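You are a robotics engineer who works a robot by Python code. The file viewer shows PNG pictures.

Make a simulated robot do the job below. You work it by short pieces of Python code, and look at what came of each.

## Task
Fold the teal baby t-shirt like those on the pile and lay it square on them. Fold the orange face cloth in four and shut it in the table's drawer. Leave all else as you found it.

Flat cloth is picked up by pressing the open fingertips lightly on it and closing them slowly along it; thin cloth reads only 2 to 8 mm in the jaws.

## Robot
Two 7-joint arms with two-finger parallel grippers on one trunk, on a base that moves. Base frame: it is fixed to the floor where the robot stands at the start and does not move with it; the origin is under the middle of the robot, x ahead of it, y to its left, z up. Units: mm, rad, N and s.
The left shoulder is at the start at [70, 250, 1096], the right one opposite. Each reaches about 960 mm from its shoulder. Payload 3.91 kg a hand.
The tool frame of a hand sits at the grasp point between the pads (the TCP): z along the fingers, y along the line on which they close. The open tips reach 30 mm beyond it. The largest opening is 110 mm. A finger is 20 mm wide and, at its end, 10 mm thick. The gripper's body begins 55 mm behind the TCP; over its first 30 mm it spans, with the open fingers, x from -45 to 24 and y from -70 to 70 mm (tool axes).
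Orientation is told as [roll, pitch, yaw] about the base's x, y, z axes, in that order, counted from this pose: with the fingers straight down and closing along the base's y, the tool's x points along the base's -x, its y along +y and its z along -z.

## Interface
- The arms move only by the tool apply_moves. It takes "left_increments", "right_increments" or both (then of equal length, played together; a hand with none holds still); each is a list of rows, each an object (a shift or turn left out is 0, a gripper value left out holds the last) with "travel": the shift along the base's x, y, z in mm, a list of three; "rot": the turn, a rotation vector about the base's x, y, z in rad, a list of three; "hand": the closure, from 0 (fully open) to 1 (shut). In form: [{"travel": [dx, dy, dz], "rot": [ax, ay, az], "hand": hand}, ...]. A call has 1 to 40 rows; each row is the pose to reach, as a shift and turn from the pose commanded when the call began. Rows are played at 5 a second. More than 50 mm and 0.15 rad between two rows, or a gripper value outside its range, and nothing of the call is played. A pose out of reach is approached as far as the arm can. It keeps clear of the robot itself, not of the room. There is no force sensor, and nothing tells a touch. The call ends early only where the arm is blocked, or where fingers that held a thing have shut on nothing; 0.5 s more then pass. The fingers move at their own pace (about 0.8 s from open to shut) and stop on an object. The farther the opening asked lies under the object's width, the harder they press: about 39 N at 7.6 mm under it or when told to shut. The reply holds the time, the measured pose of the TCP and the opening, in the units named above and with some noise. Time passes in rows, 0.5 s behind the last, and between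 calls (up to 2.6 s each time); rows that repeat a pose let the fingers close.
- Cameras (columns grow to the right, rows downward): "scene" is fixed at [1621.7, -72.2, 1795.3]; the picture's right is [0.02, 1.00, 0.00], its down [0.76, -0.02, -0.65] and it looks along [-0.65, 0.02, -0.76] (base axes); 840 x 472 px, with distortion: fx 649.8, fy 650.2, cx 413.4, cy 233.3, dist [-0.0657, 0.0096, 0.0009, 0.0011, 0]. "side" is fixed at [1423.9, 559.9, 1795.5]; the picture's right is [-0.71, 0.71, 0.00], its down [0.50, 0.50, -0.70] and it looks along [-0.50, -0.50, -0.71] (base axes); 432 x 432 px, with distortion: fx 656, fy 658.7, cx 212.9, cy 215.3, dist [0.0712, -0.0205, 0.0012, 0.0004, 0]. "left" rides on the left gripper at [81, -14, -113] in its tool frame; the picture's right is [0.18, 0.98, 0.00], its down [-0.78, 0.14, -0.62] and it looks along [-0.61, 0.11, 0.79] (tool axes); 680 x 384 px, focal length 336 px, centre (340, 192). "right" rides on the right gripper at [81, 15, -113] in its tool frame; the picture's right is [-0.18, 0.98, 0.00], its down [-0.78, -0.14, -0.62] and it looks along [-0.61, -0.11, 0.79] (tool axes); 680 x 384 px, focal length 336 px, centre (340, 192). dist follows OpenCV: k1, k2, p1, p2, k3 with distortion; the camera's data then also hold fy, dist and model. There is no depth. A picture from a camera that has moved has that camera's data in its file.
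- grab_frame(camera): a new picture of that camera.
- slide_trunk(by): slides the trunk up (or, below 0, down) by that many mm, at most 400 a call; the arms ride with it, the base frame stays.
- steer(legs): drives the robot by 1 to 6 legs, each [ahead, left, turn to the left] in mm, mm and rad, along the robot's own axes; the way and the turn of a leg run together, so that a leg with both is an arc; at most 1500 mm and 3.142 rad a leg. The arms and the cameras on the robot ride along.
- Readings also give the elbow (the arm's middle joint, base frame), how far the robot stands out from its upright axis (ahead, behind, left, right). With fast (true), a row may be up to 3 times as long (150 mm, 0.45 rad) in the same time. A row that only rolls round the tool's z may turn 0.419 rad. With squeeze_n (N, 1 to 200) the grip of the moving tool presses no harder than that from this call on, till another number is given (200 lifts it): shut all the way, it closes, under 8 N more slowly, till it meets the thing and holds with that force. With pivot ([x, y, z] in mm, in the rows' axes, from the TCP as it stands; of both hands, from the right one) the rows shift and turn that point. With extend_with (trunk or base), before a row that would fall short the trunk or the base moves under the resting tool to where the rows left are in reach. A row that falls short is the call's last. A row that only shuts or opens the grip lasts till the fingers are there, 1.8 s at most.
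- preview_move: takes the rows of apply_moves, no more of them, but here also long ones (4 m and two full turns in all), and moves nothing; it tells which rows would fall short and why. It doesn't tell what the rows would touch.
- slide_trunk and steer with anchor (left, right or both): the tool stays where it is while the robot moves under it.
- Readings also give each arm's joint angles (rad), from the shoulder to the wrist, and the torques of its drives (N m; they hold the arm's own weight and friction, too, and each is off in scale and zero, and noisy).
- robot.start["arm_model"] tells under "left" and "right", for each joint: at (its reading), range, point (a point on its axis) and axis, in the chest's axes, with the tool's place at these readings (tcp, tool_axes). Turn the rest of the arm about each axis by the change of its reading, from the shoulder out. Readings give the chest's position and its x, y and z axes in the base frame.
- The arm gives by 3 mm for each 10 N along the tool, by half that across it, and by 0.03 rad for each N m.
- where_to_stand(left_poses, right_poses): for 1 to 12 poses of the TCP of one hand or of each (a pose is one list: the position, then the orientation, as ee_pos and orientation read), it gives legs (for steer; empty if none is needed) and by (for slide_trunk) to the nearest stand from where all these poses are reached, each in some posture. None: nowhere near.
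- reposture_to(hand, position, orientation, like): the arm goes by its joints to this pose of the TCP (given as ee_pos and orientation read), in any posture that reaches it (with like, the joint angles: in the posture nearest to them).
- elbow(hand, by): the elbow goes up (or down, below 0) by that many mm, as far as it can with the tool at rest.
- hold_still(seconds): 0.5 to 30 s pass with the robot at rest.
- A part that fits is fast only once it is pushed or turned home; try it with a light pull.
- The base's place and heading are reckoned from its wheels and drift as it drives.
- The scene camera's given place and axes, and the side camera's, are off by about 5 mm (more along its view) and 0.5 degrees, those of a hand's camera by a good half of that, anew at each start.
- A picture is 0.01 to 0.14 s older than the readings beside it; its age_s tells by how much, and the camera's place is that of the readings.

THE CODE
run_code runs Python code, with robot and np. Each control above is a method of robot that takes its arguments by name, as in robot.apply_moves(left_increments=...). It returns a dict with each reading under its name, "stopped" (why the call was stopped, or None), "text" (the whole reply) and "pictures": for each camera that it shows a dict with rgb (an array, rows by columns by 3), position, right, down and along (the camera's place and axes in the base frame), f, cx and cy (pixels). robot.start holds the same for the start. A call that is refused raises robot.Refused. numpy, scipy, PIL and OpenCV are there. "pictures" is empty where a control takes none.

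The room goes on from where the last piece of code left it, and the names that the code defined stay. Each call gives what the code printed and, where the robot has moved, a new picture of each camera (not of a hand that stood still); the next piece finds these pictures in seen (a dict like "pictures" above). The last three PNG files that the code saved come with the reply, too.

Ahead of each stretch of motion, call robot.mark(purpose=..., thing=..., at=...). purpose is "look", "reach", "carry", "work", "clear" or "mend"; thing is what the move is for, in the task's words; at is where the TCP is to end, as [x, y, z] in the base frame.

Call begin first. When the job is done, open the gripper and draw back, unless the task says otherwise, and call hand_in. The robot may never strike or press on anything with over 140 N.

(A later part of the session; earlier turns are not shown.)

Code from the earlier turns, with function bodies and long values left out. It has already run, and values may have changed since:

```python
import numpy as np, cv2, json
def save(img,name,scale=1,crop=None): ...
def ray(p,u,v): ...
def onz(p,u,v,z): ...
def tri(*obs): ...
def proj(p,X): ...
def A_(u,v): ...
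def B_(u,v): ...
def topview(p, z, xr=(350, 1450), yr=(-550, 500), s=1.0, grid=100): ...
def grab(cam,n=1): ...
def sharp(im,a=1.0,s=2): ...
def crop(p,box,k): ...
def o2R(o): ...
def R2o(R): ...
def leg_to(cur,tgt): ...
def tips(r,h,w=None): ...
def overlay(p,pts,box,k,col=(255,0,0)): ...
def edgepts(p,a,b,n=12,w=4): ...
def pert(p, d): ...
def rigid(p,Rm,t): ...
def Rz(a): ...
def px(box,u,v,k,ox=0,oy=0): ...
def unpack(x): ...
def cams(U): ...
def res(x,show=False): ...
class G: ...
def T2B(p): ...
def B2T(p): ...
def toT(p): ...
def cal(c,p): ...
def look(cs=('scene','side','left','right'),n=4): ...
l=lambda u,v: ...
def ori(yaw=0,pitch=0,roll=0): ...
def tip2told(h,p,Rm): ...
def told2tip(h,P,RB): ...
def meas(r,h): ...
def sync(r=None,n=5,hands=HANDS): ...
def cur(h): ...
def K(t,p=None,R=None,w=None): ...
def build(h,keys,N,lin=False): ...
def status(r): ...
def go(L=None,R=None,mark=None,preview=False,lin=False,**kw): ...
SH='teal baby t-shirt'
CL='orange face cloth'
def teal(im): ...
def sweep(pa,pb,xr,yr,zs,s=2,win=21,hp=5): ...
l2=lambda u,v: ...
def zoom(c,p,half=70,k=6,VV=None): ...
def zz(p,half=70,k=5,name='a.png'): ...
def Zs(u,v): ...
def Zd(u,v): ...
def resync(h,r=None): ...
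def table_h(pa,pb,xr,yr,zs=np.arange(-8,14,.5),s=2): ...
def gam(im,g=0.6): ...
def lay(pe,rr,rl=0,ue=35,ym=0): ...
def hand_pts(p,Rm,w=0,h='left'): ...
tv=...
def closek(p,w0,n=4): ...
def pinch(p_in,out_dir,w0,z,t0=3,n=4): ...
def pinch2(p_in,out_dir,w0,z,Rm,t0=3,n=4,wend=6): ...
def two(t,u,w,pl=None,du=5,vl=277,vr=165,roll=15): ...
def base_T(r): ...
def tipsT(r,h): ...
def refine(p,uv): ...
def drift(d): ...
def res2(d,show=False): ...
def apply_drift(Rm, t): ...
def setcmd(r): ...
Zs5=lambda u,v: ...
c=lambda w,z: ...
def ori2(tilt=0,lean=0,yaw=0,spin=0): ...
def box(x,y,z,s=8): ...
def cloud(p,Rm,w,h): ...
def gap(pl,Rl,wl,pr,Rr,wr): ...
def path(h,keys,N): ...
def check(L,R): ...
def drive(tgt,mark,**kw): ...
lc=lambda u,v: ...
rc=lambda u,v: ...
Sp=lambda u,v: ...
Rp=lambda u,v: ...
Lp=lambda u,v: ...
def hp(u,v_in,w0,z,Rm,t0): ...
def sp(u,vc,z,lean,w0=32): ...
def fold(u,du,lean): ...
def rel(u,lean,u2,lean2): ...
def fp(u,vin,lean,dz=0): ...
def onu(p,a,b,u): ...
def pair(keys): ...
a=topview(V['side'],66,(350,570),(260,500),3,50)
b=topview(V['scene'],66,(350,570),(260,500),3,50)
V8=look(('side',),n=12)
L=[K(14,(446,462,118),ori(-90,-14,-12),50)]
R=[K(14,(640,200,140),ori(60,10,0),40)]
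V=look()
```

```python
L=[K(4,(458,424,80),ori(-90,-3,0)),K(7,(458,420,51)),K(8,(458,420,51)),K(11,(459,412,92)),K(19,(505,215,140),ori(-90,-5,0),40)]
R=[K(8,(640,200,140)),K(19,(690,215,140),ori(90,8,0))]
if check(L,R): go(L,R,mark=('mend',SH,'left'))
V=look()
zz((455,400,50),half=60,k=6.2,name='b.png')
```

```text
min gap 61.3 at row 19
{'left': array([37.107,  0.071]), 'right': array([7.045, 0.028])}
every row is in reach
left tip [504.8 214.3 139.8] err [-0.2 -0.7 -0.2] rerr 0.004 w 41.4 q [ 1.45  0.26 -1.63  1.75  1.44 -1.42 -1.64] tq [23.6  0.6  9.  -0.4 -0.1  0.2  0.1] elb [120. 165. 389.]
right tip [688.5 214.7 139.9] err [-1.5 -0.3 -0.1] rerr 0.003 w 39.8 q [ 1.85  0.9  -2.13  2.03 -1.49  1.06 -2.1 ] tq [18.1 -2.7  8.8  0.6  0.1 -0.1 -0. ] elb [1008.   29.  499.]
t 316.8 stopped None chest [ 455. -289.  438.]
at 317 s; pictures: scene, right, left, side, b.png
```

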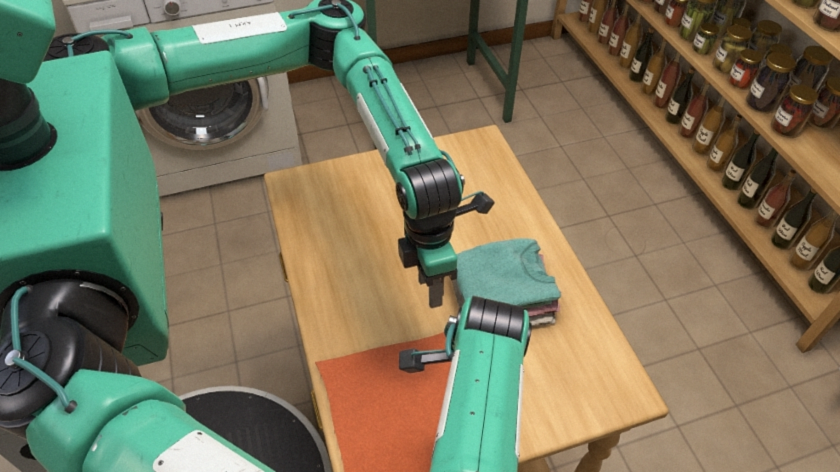

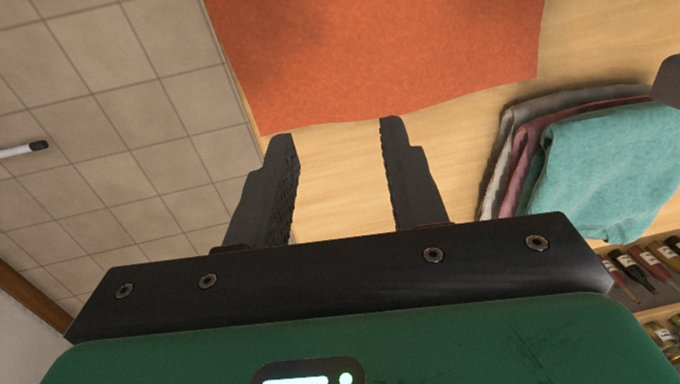

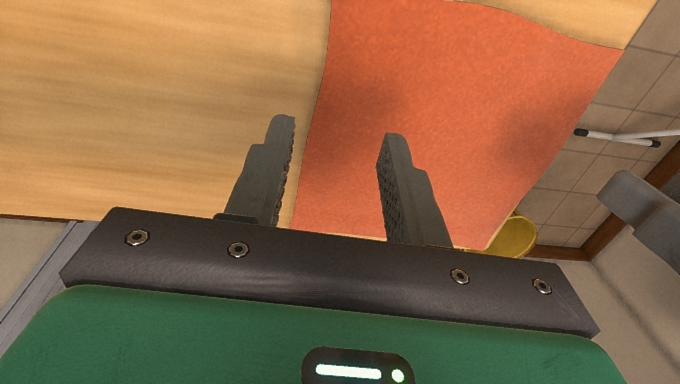

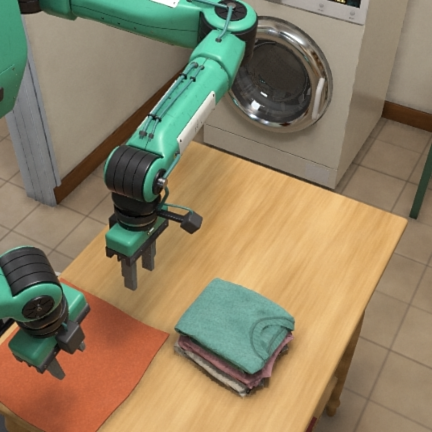

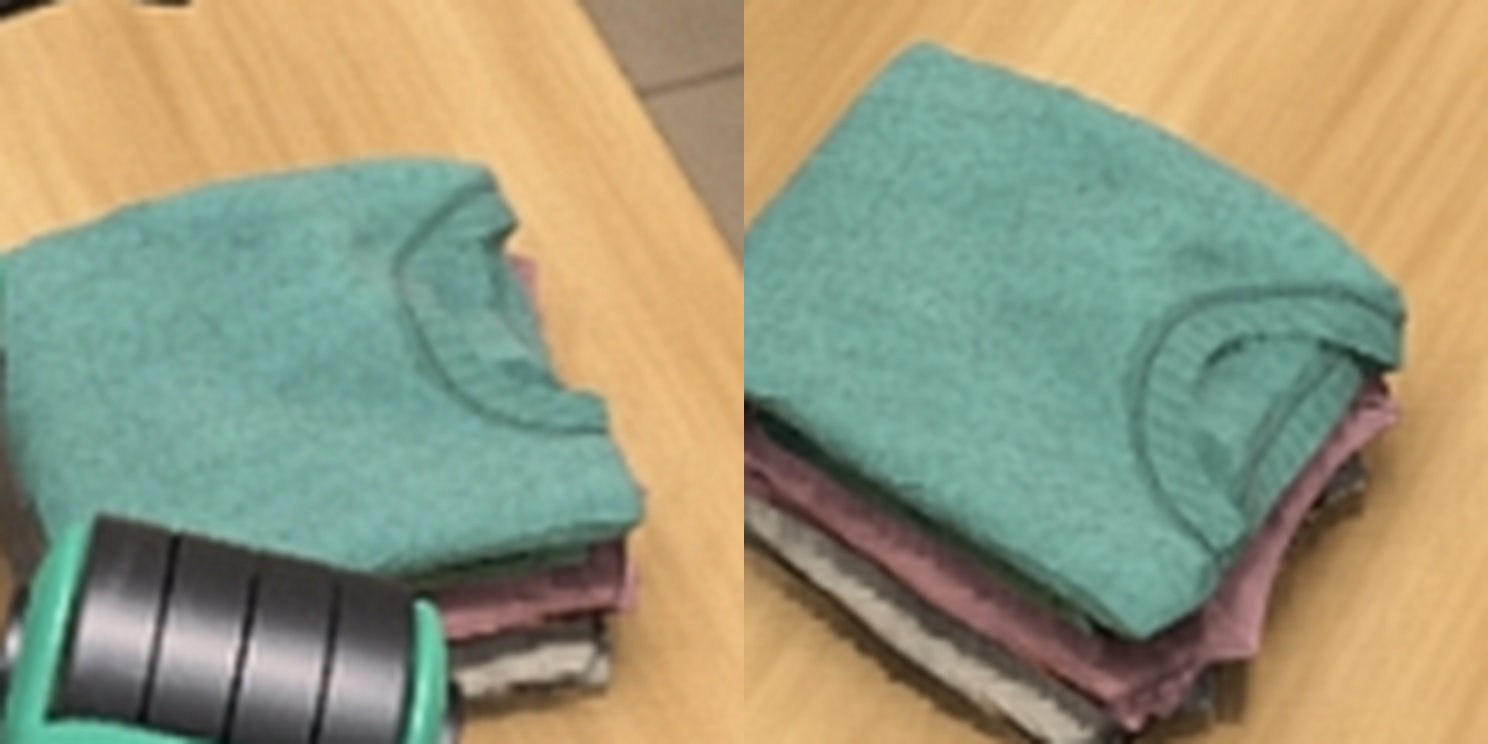

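```python
print('feet',onz(V['left'],580,132,-790).round(),onz(V['left'],657,143,-790).round(),onz(V['right'],45,146,-790).round())
print('bucket',onz(V['left'],515,230,-600).round())
print('scene cam',np.round(V['scene']['position']),'side cam',np.round(V['side']['position']))
print('corners',onz(V['right'],537,77,5).round(1),onz(V['right'],262,136,5).round(1),onz(V['left'],623,50,5).round(1),onz(V['left'],485,250,5).round(1),onz(*(V['scene'],316,362),5).round(1))
print('left edge',[onz(V['left'],*q,5).round(1) for q in [(330,3),(322,80),(303,160),(292,228)]])
print('far edge',[onz(V['right'],*q,5).round(1) for q in [(500,84),(440,103),(400,114),(340,123),(300,127)]])
print('right edge',[onz(V['right'],*q,5).round(1) for q in [(204,3),(232,70)]],[onz(V['left'],*q,5).round(1) for q in [(580,115),(530,188)]])
print('table end',[onz(V['right'],*q,3.5).round(1) for q in [(198,3),(246,118)]])
print({k:G.r[k] for k in G.r if 'stand' in k or 'out' in k})
save(gam(V['left']['rgb'],0.8),'a.png')
```

```text
feet [1615. -139. -790.] [1988. -138. -790.] [1582.  503. -790.]
bucket [1430. -504. -600.]
scene cam [1074.   12.  995.] side cam [1058.  673.  997.]
corners [497.4 270.9   5. ] [749.4 266.    5. ] [756.8 259.7   5. ] [753.    4.7   5. ] [495.7  14.6   5. ]
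left edge [array([504. , 251.3,   5. ]), array([507.1, 194.4,   5. ]), array([501. , 113.8,   5. ]), array([499.8,  20.5,   5. ])]
far edge [array([531.6, 269.3,   5. ]), array([586.8, 274.1,   5. ]), array([624. , 275.8,   5. ]), array([679. , 270.9,   5. ]), array([714.6, 265.9,   5. ])]
right edge [array([755.3, 158.7,   5. ]), array([753.6, 206. ,   5. ])] [array([757.8, 199.1,   5. ]), array([757.2, 109.1,   5. ])]
table end [array([759.6, 158. ,   3.5]), array([757.3, 247.1,   3.5])]
{"left joints allow a turn about the tool's z of": [1.222, -4.887], "right joints allow a turn about the tool's z of": [5.061, -0.873], 'stands out': [620.0, 290.0, 400.0, 640.0]}
at 317 s; pictures: a.png
```

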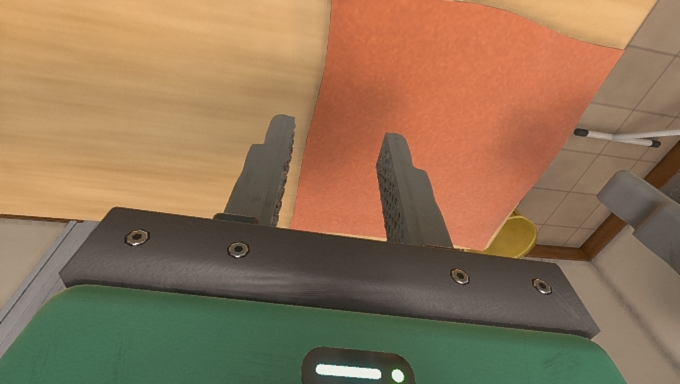

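```python
b=base_T(G.r);robot.mark(purpose='reach',thing=CL,at=[float(round(x)) for x in G.r['left_ee_pos']])
r=robot.steer(legs=[leg_to(b,(610,-385,1.571))],anchor='both');G.r=r;G.head=r['robot x, y, heading'][2];setcmd(r);status(r);print('base',base_T(r),r.get('cut short'))
V=look()
print('corners',onz(V['right'],537,77,5).round(1),onz(V['left'],623,50,5).round(1))
save(np.vstack([V['left']['rgb'],V['right']['rgb']]),'a.png')
```

```text
left tip [507.9 214.3 139.4] err [0. 0. 0.] rerr 0.0 w 41.4 q [ 1.45  0.55 -1.61  1.67  1.49 -1.4  -2.03] tq [24.7 -0.   9.7 -0.5  0.  -0.   0.2] elb [167.  34. 395.]
right tip [692.3 213.4 140.1] err [0. 0. 0.] rerr 0.0 w 39.8 q [ 1.75  0.47 -2.02  1.67 -1.37  1.06 -2.04] tq [24.4  0.3  9.3 -0.6 -0.  -0.1  0. ] elb [1024.   44.  496.]
t 321.1 stopped None chest [ 608. -380.  438.]
base [ 608.1605 -388.7404    1.5662] None
corners [501.2 269.5   5. ] [760.7 256.7   5. ]
at 321 s; pictures: scene, right, left, side, a.png
```

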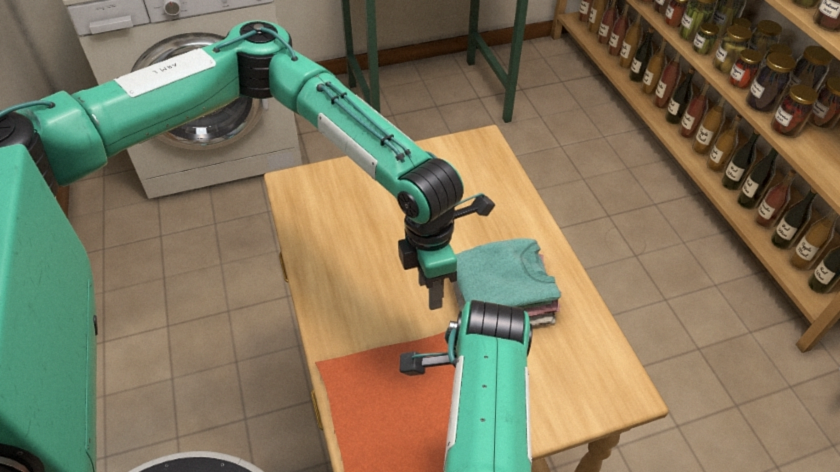

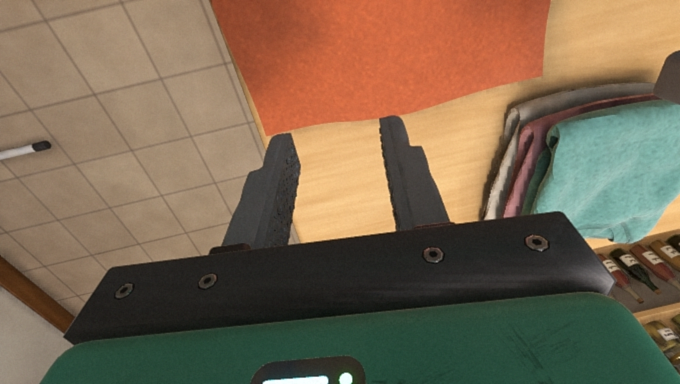

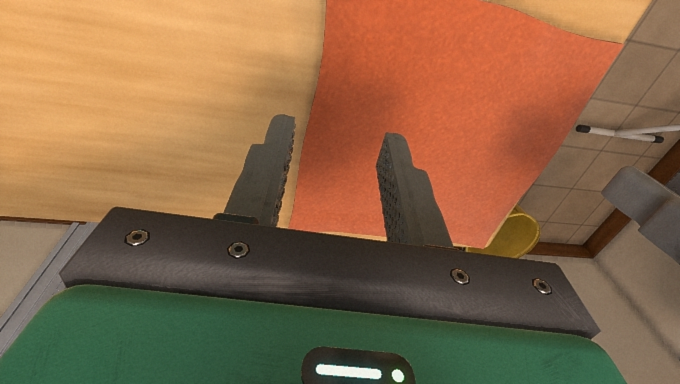

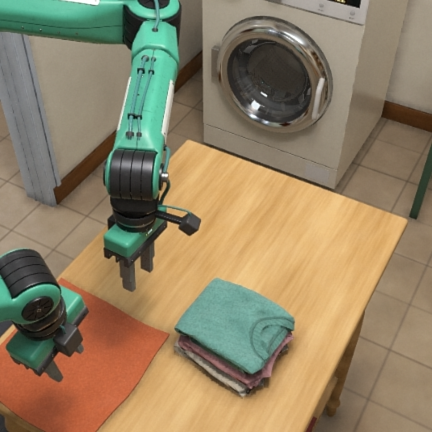

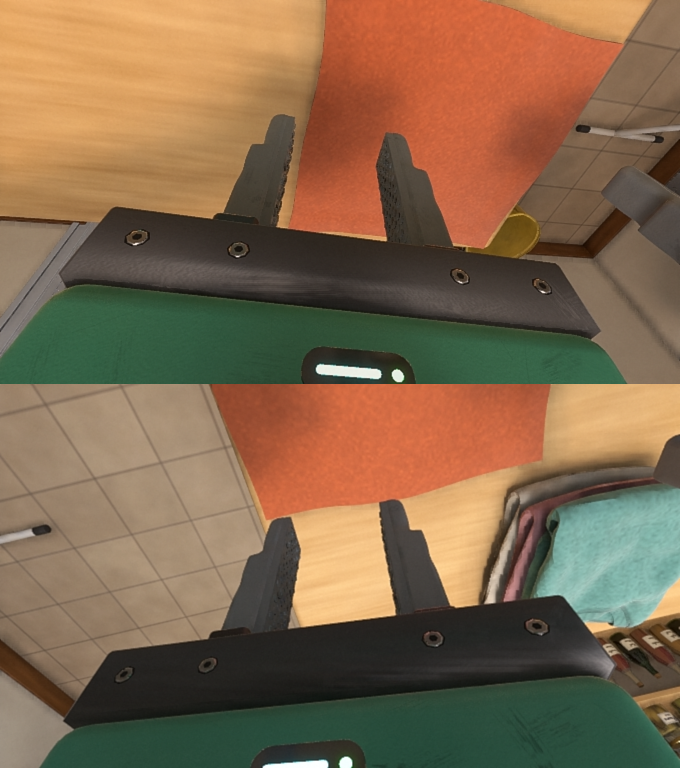

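```python
cs=[onz(V['right'],543,76,5),onz(V['right'],268,135,5),onz(V['left'],621,43,5),onz(V['left'],484,248,5),onz(V['left'],291,229,5),onz(V['left'],326,3,5)]
print([c.round(1) for c in cs])
L=[K(7,(500,40,70))]+pinch2((519,31),(-1,0),38,2.0,ori(-90,0,0),t0=11)
R=[K(3,(680,218,135)),K(8,(520,250,70))]+pinch2((522,252),(-1,0),38,2.5,ori(90,0,3),t0=11)
if check(L,R): go(L,R,mark=('reach',CL,'left'))
V=look(('left','right'))
save(np.vstack([gam(crop(V['left'],(120,0,560,220),2.4),0.8),gam(crop(V['right'],(120,0,560,220),2.4),0.8)]),'a.png')
```

```text
[array([495.6, 269.8,   5. ]), array([747.6, 264.3,   5. ]), array([754.7, 261.5,   5. ]), array([750.8,   5.4,   5. ]), array([500. ,  19.2,   5. ]), array([505. , 250.7,   5. ])]
min gap 5.7 at row 8
{'left': array([38.015,  0.008]), 'right': array([47.033,  0.014])}
every row is in reach
at 321 s; pictures: scene, side, a.png
```

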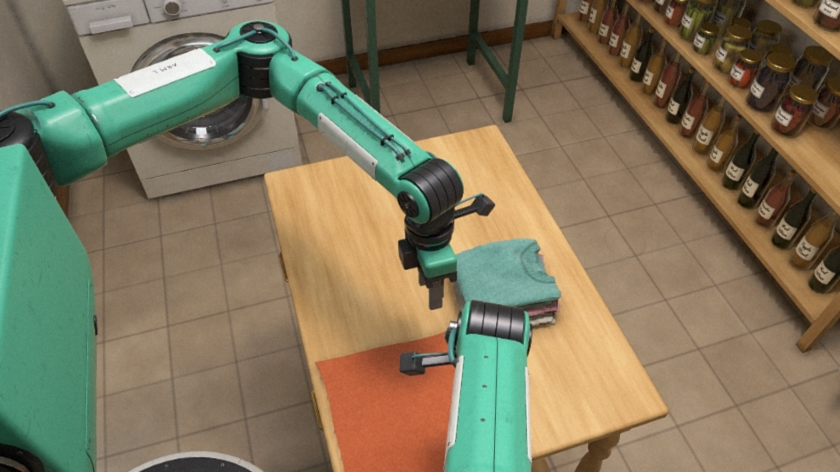

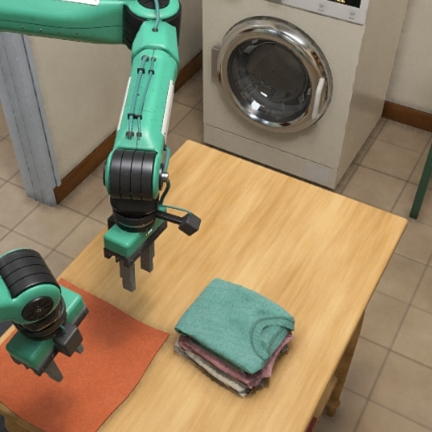

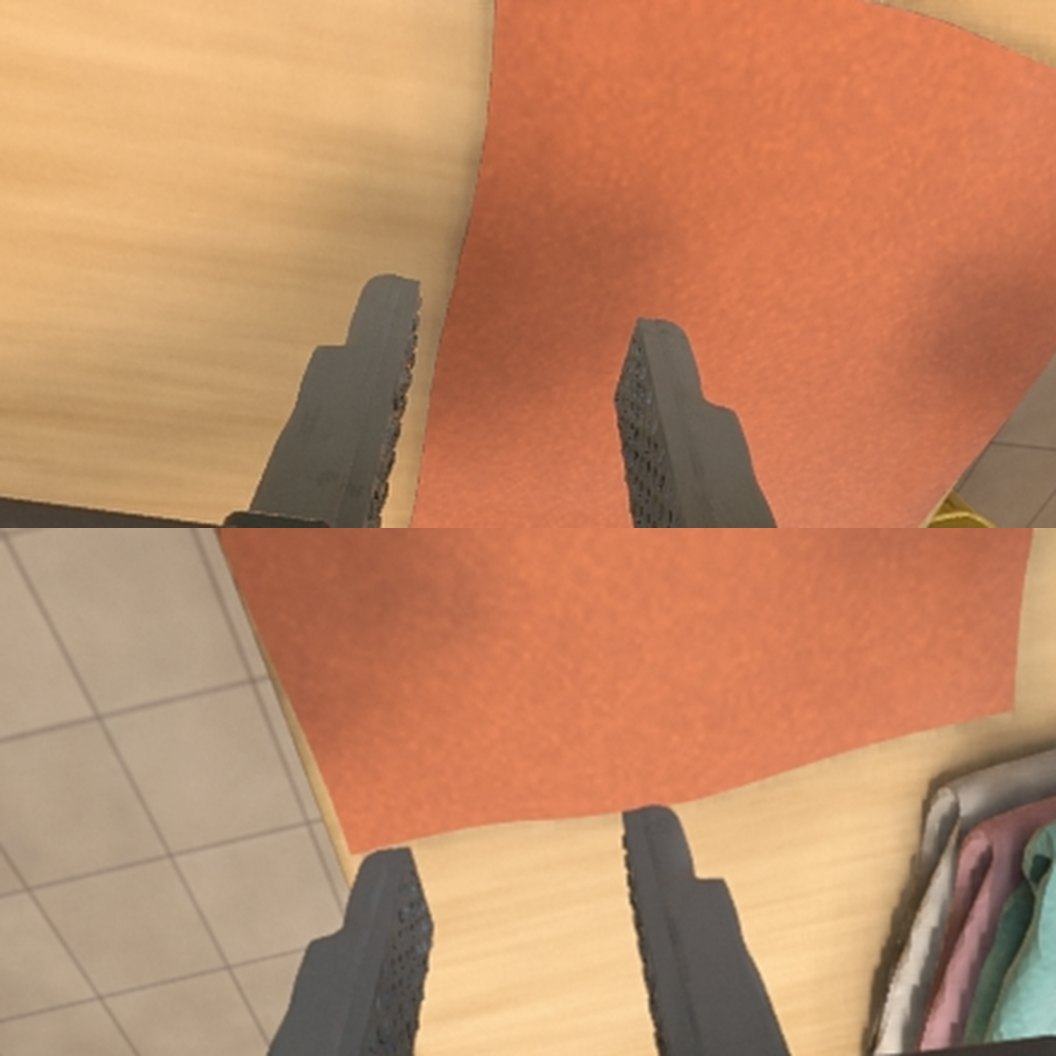

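```python
L=[K(7,(500,38,70),ori(-90,0,7))]+pinch2((520,31),(-1,0),38,2.8,ori(-90,0,7),t0=11)
R=[K(3,(680,218,135)),K(8,(520,252,70),ori(90,0,0))]+pinch2((518,254),(-1,0),38,2.5,ori(90,0,0),t0=11)
if check(L,R): go(L,R,mark=('reach',CL,'left'))
V=look(('left','right'))
save(np.vstack([gam(crop(V['left'],(120,0,560,220),2.4),0.8),gam(crop(V['right'],(120,0,560,220),2.4),0.8)]),'a.png')
```

```text
min gap 27.0 at row 7
{'left': array([39.119,  0.022]), 'right': array([46.902,  0.018])}
every row is in reach
left tip [515.9  30.8   8. ] err [-2.1 -0.2  5.2] rerr 0.005 w 6.4 q [ 1.22  0.57 -1.84  2.12  0.95 -1.37 -1.47] tq [14.3 -0.5  4.7  1.6  0.2  0.9  0.2] elb [161.  12. 315.]
right tip [511.4 252.7   9. ] err [-4.6 -1.3  6.5] rerr 0.006 w 7.1 q [ 1.47 -0.11 -2.06  0.99 -1.39  1.11 -2.06] tq [17.4  3.6  1.2 -1.5 -0.7  0.7 -0.1] elb [797.  76. 389.]
t 324.5 stopped None chest [ 606. -384.  437.]
at 325 s; pictures: scene, right, left, side, a.png
```

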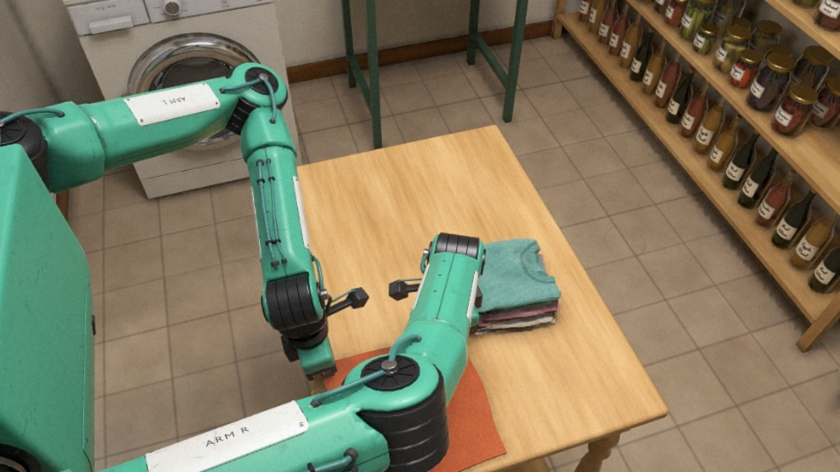

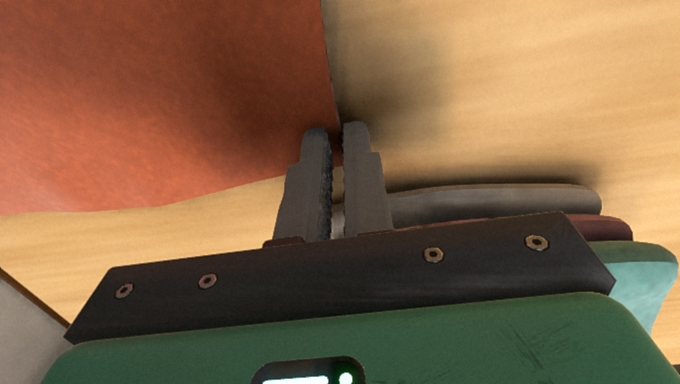

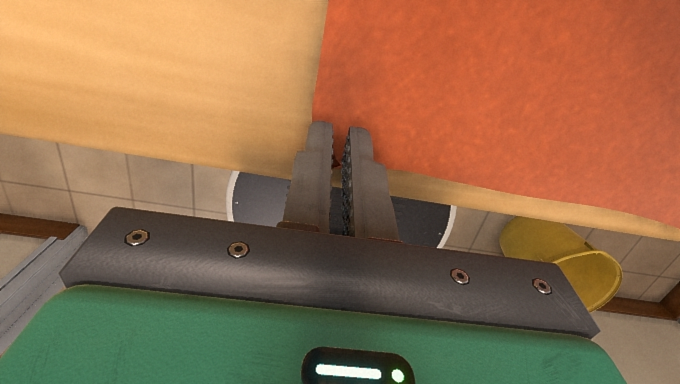

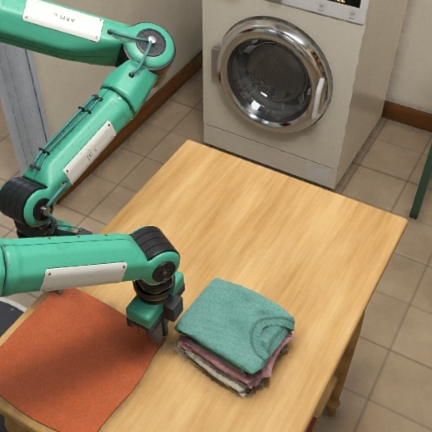

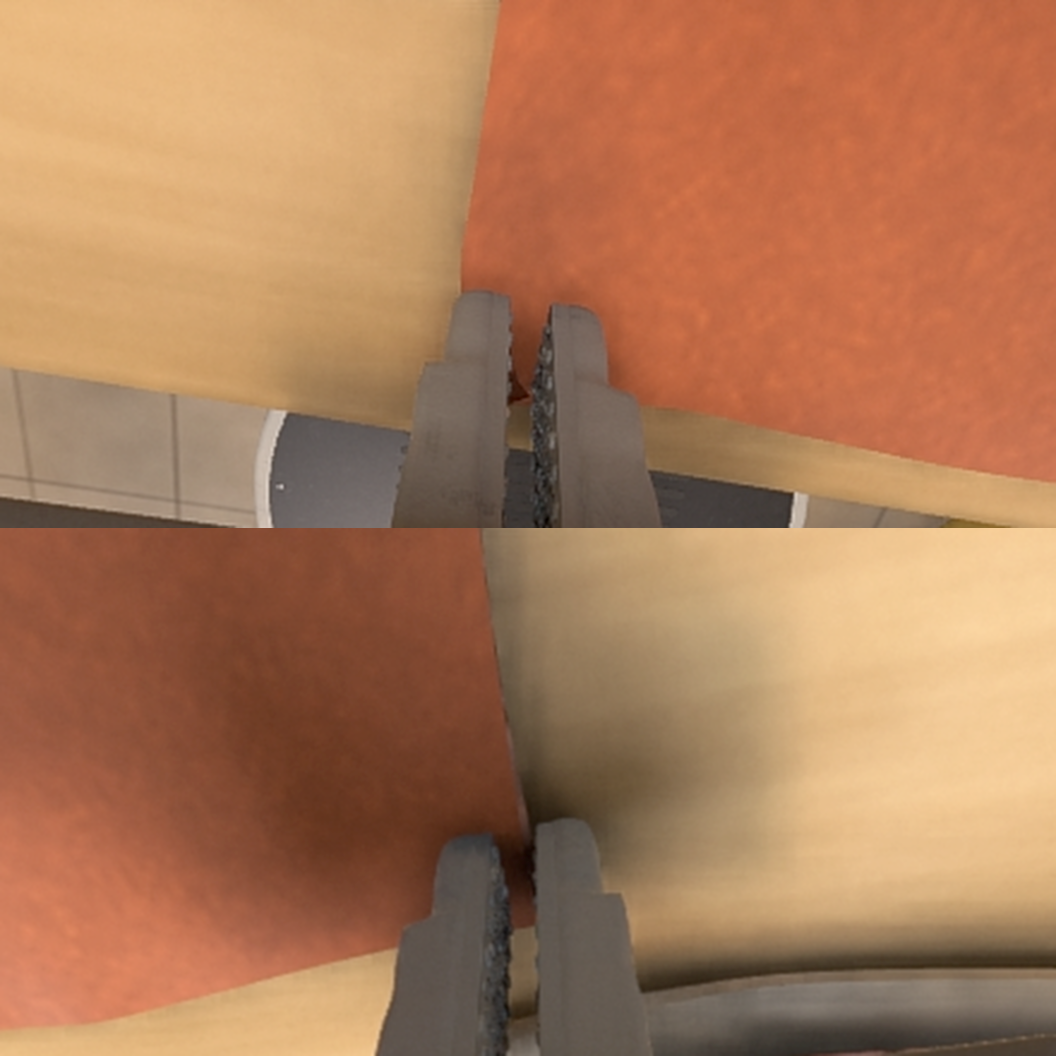

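```python
L=[K(2,(518,31,14)),K(5,(524,31,42))];R=[K(2,(516,254,14)),K(5,(523,254,42))]
go(L,R,mark=('work',CL,'left'))
V=look(('left','right','side'))
save(np.vstack([gam(crop(V['left'],(120,0,560,220),2.4),0.8),gam(crop(V['right'],(120,0,560,220),2.4),0.8)]),'a.png')
```

```text
left tip [523.2  31.1  42.9] err [-0.8  0.1  0.9] rerr 0.003 w 2.3 q [ 1.27  0.56 -1.8   2.16  1.01 -1.42 -1.45] tq [18.4  1.2  7.2  2.6  0.4  0.1  0.1] elb [164.  18. 331.]
right tip [522.1 253.1  41.7] err [-0.9 -0.9 -0.3] rerr 0.006 w 2.3 q [ 1.53 -0.07 -2.03  1.08 -1.37  1.15 -2.04] tq [27.4 -0.3  7.6 -1.7 -0.4 -0.2  0. ] elb [815.  81. 414.]
t 326.1 stopped None chest [ 607. -380.  437.]
at 326 s; pictures: scene, right, left, side, a.png
```

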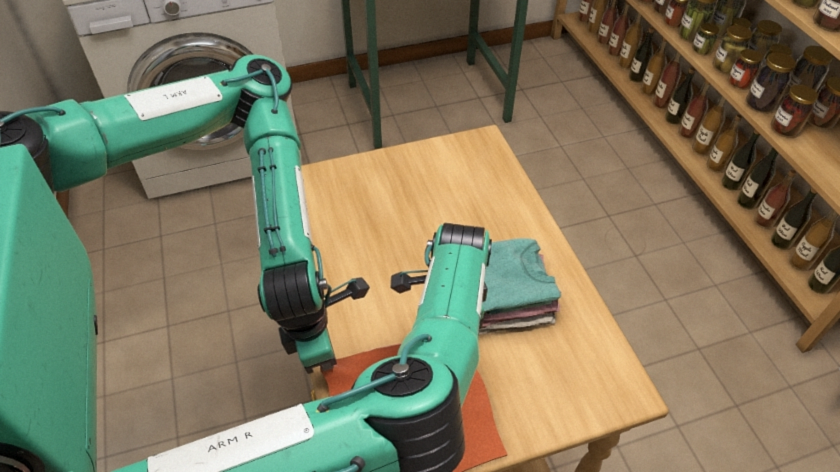

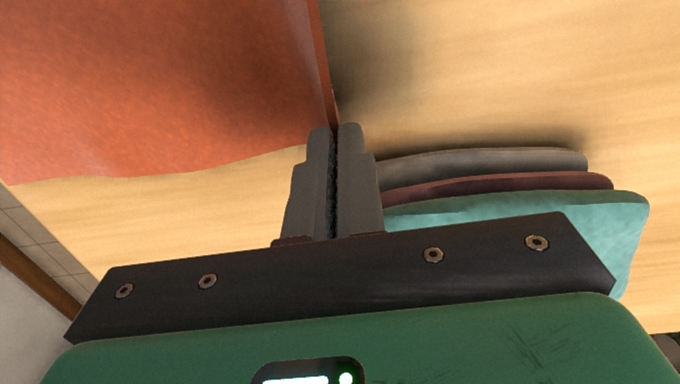

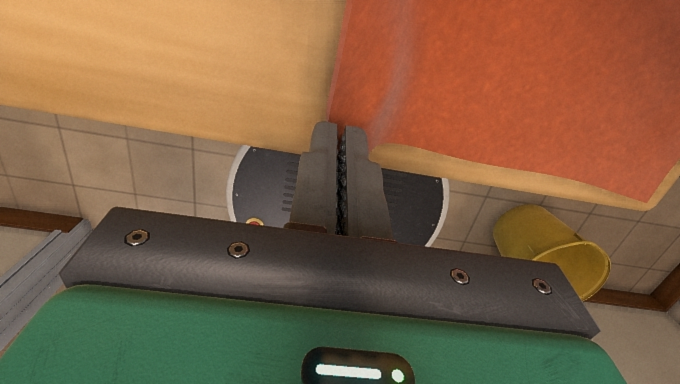

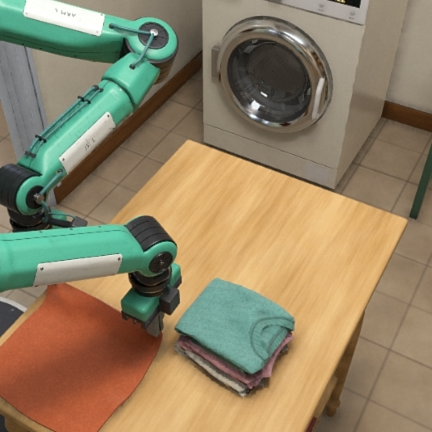

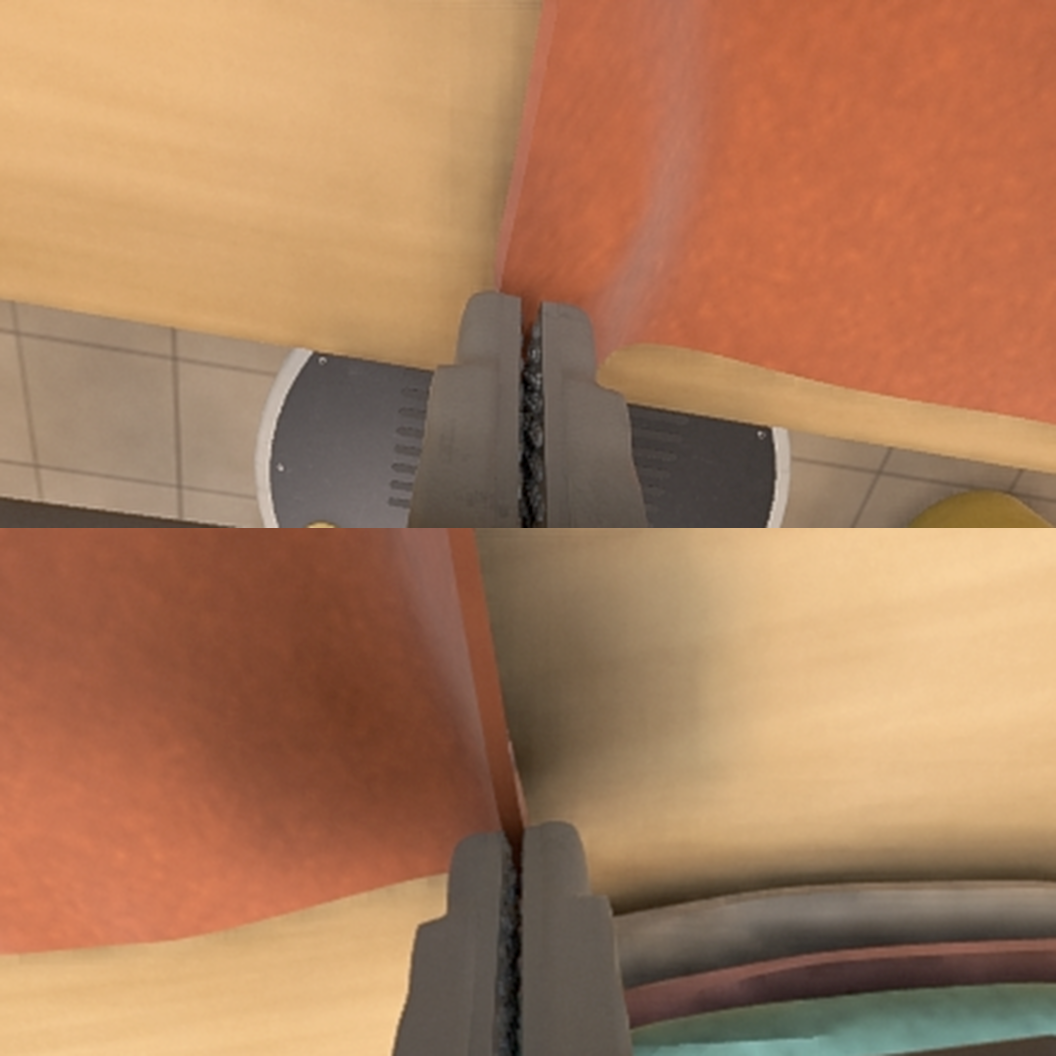

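```python
print(onz(V['left'],645,203,6).round(1),onz(V['right'],10,185,6).round(1),onz(V['left'],652,209,3.5).round(1))
L=[K(3,(552,30,82)),K(7,(622,28,108)),K(11,(695,25,82)),K(14,(730,23,40)),K(16,(737,22,20),ori(-90,14,7))]
R=[K(3,(552,253,82)),K(7,(622,251,108)),K(11,(695,248,82)),K(14,(730,246,40)),K(16,(737,245,20),ori(90,16,0))]
if check(L,R): go(L,R,mark=('work',CL,'left'))
V=look()
save(np.vstack([gam(V['left']['rgb'],0.8),gam(V['right']['rgb'],0.8)]),'a.png')
```

```text
[744.2   8.1   6. ] [744.6 266.6   6. ] [755.7   3.3   3.5]
min gap 35.8 at row 15
{'left': array([20.973,  0.015]), 'right': array([21.039,  0.017])}
every row is in reach
left tip [738.2  21.7  20.8] err [ 1.2 -0.3  0.8] rerr 0.003 w 2.3 q [ 1.25 -0.14 -1.82  1.58  1.18 -1.65 -1.32] tq [19.9 -1.3  7.8  2.   0.1 -0.   0.2] elb [436.  57. 310.]
right tip [738.4 244.5  20.1] err [ 1.4 -0.5  0.1] rerr 0.006 w 2.3 q [ 1.5   0.54 -2.    1.48 -1.39  0.88 -2.31] tq [24.   0.1  9.1 -0.2 -0.  -0.4  0. ] elb [1050.   33.  405.]
t 329.8 stopped None chest [ 610. -381.  438.]
at 330 s; pictures: scene, right, left, side, a.png
```

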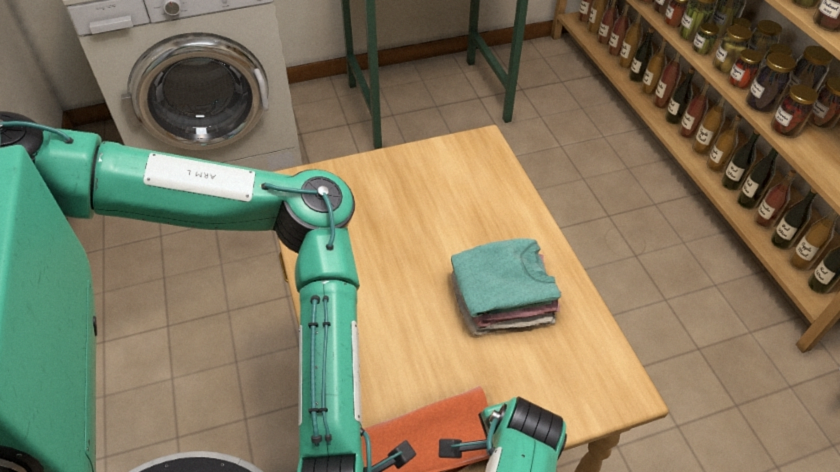

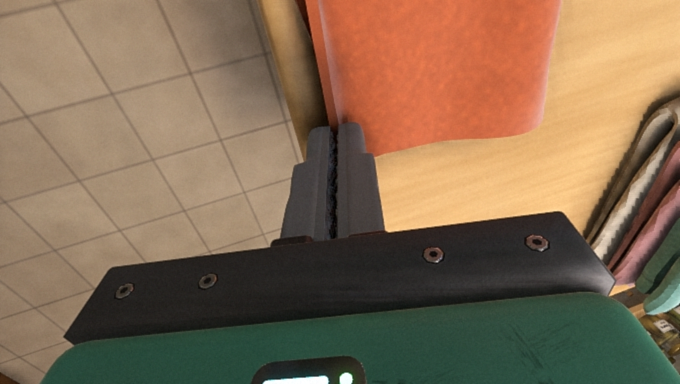

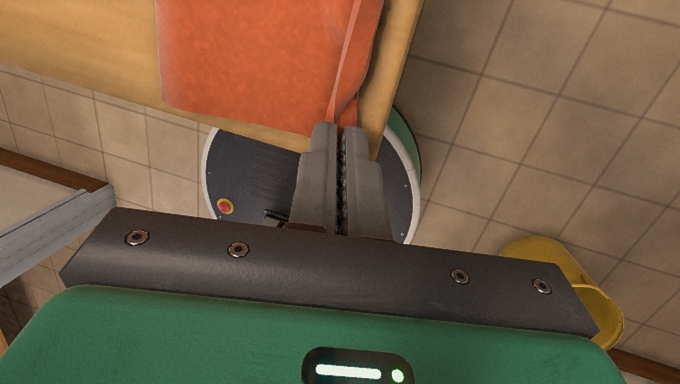

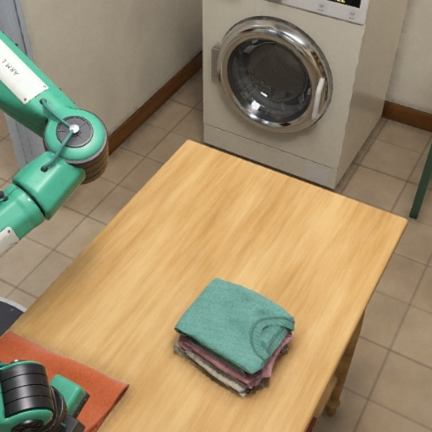

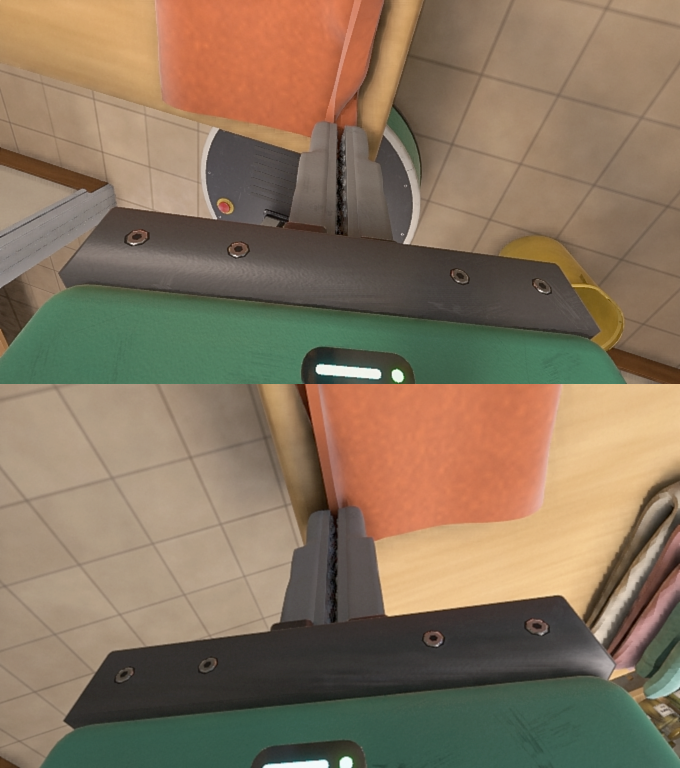

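```python
print('bottom',[onz(V['left'],*q,7).round(1) for q in [(383,5),(372,55),(358,100)]],[onz(V['right'],*q,7).round(1) for q in [(297,5),(322,90)]])
print('top',[onz(V['left'],*q,27).round(1) for q in [(360,5),(336,100)]],[onz(V['right'],*q,27).round(1) for q in [(306,5),(328,110)]])
print('fold',[onz(V['left'],*q,13).round(1) for q in [(156,5),(162,100)]],[onz(V['right'],*q,13).round(1) for q in [(561,5),(541,122)]])
print('near',[onz(V['left'],*q,12).round(1) for q in [(175,108),(250,122),(305,136)]],'far',[onz(V['right'],*q,12).round(1) for q in [(520,135),(440,141),(380,154)]])
print('table',[onz(V['left'],*q,3.5).round(1) for q in [(420,5),(385,120),(100,93)]],[onz(V['right'],*q,3.5).round(1) for q in [(262,5),(296,130)]])
save(np.hstack([gam(crop(V['left'],(280,0,440,170),4.5),0.8),gam(crop(V['right'],(250,0,410,170),4.5),0.8)]),'a.png')
```

```text
bottom [array([742.4,  81.8,   7. ]), array([743. ,  61.4,   7. ]), array([741.7,  40. ,   7. ])] [array([740.9, 186.1,   7. ]), array([738.4, 222.4,   7. ])]
top [array([735.8,  80. ,  27. ]), array([734.3,  42.6,  27. ])] [array([740.5, 184.1,  27. ]), array([740.7, 224.1,  27. ])]
fold [array([639.4,  59.3,  13. ]), array([639.8,  13.9,  13. ])] [array([618.7, 211.9,  13. ]), array([616.5, 274. ,  13. ])]
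near [array([646.6,  11. ,  12. ]), array([689.5,  15.2,  12. ]), array([719.8,  16.2,  12. ])] far [array([628.7, 279.3,  12. ]), array([680.6, 266.4,  12. ]), array([715.8, 262.9,  12. ])]
table [array([757.6,  85.1,   3.5]), array([757.1,  33. ,   3.5]), array([592.7,   3.2,   3.5])] [array([754.3, 183.5,   3.5]), array([755.1, 239.9,   3.5])]
at 330 s; pictures: a.png
```

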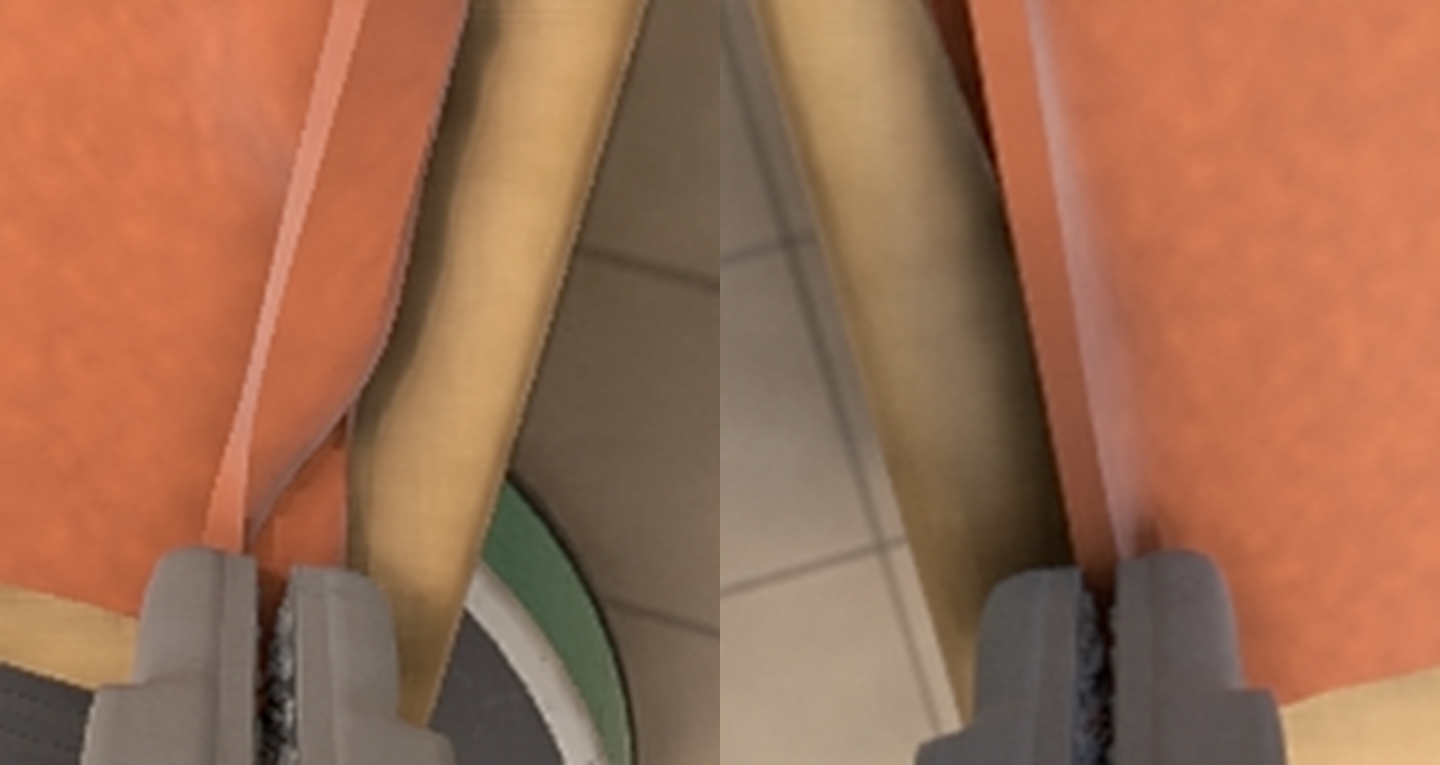

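```python
a=sharp(crop(V['scene'],(340,370,540,472),5),.6,3);b=sharp(crop(V['side'],(0,310,200,432),5),.6,3)
save(np.vstack([a,b]),'a.png')
tv(('scene','side'),z=14,xr=(560,790),yr=(-20,310),s=2.3,name='c.png')
```

```text
at 330 s; pictures: a.png, c.png
```

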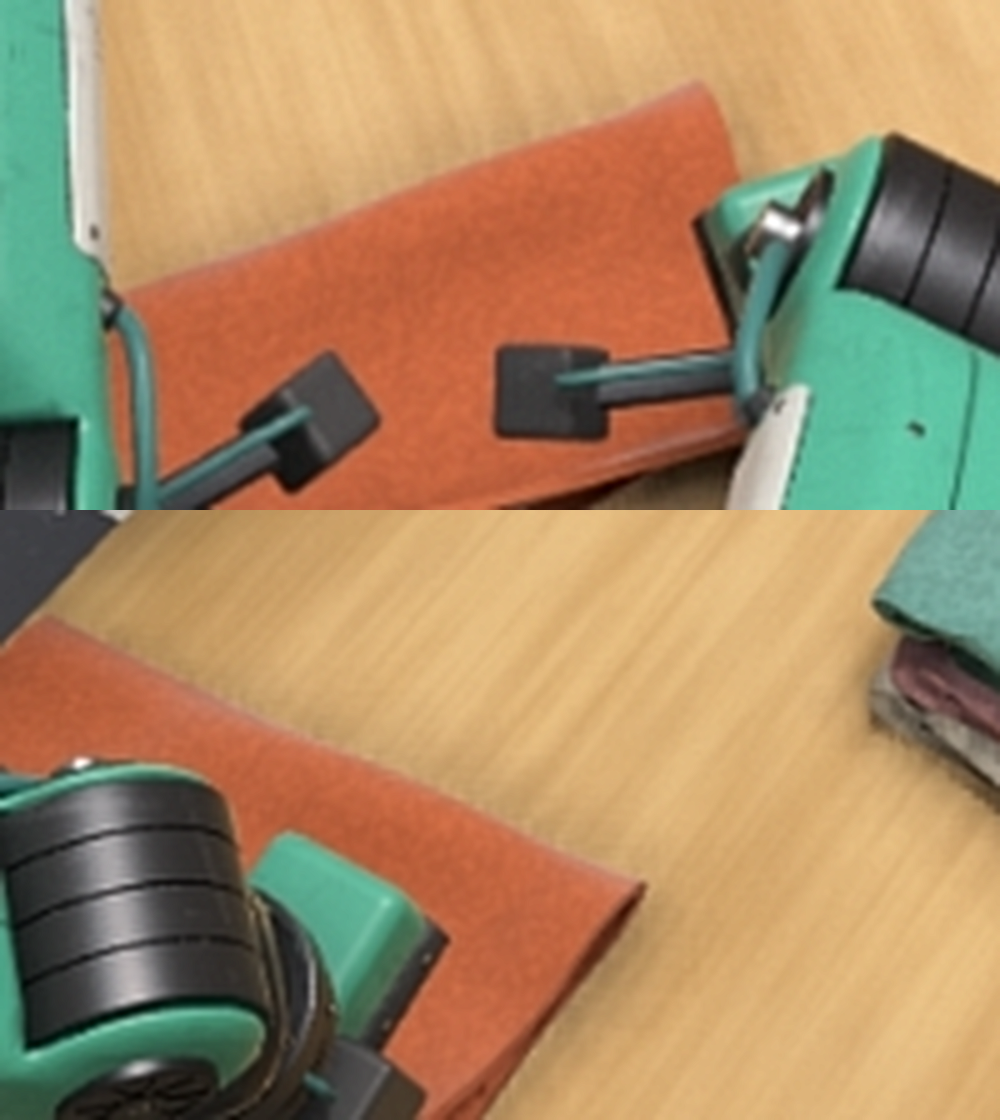

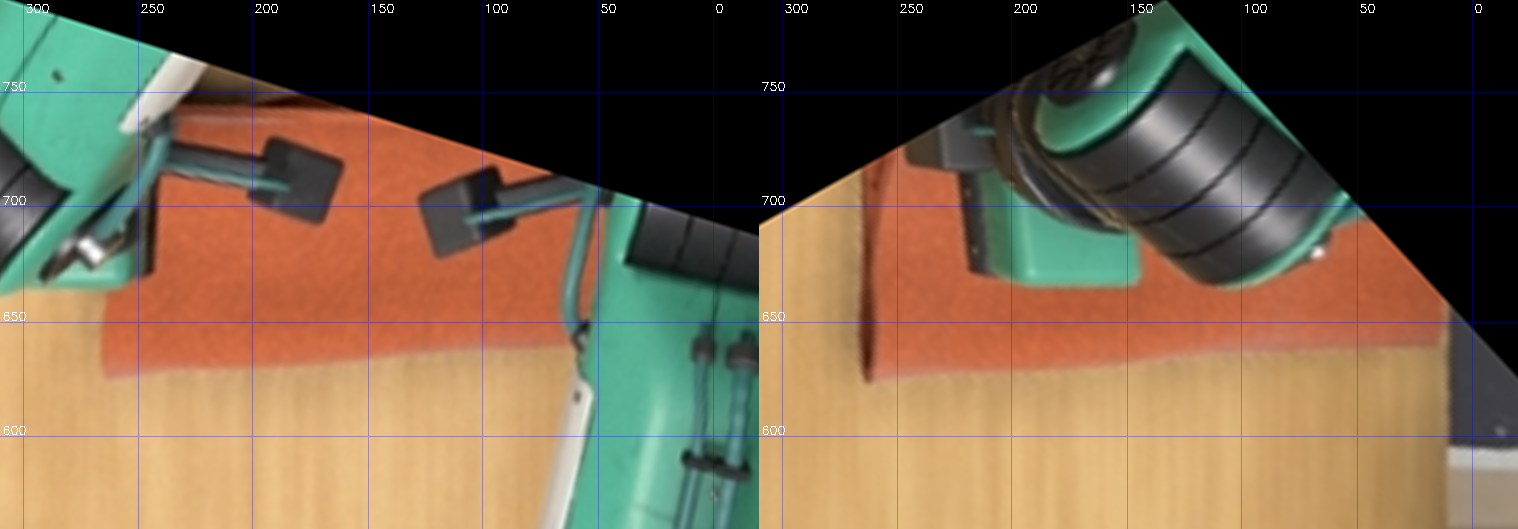

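```python
L=[K(3,(716,23,44)),K(6,(709,23,18))]
R=[K(6,(735,247,16))]
if check(L,R): go(L,R,mark=('work',CL,'left'))
V=look()
save(np.hstack([gam(crop(V['left'],(130,0,470,170),2.3),0.8),gam(crop(V['right'],(250,0,590,170),2.3),0.8)]),'a.png')
tv(('scene','side'),z=14,xr=(560,790),yr=(-20,310),s=2.3,name='c.png')
```

```text
min gap 35.5 at row 2
{'left': array([14.862,  0.   ]), 'right': array([1.179, 0.   ])}
every row is in reach
left tip [710.5  23.   19.7] err [ 1.5 -0.   1.7] rerr 0.005 w 2.3 q [ 1.25 -0.07 -1.83  1.66  1.16 -1.64 -1.31] tq [20.  -1.7  6.6  0.9  0.3 -0.4  0.2] elb [409.  61. 310.]
right tip [736.6 245.6  17.5] err [ 1.6 -1.4  1.5] rerr 0.007 w 2.3 q [ 1.49  0.53 -2.    1.46 -1.38  0.88 -2.31] tq [23.5  0.4  8.3 -0.3 -0.1 -0.5 -0. ] elb [1047.   35.  402.]
t 331.4 stopped None chest [ 610. -381.  438.]
at 331 s; pictures: scene, left, side, a.png, c.png
```

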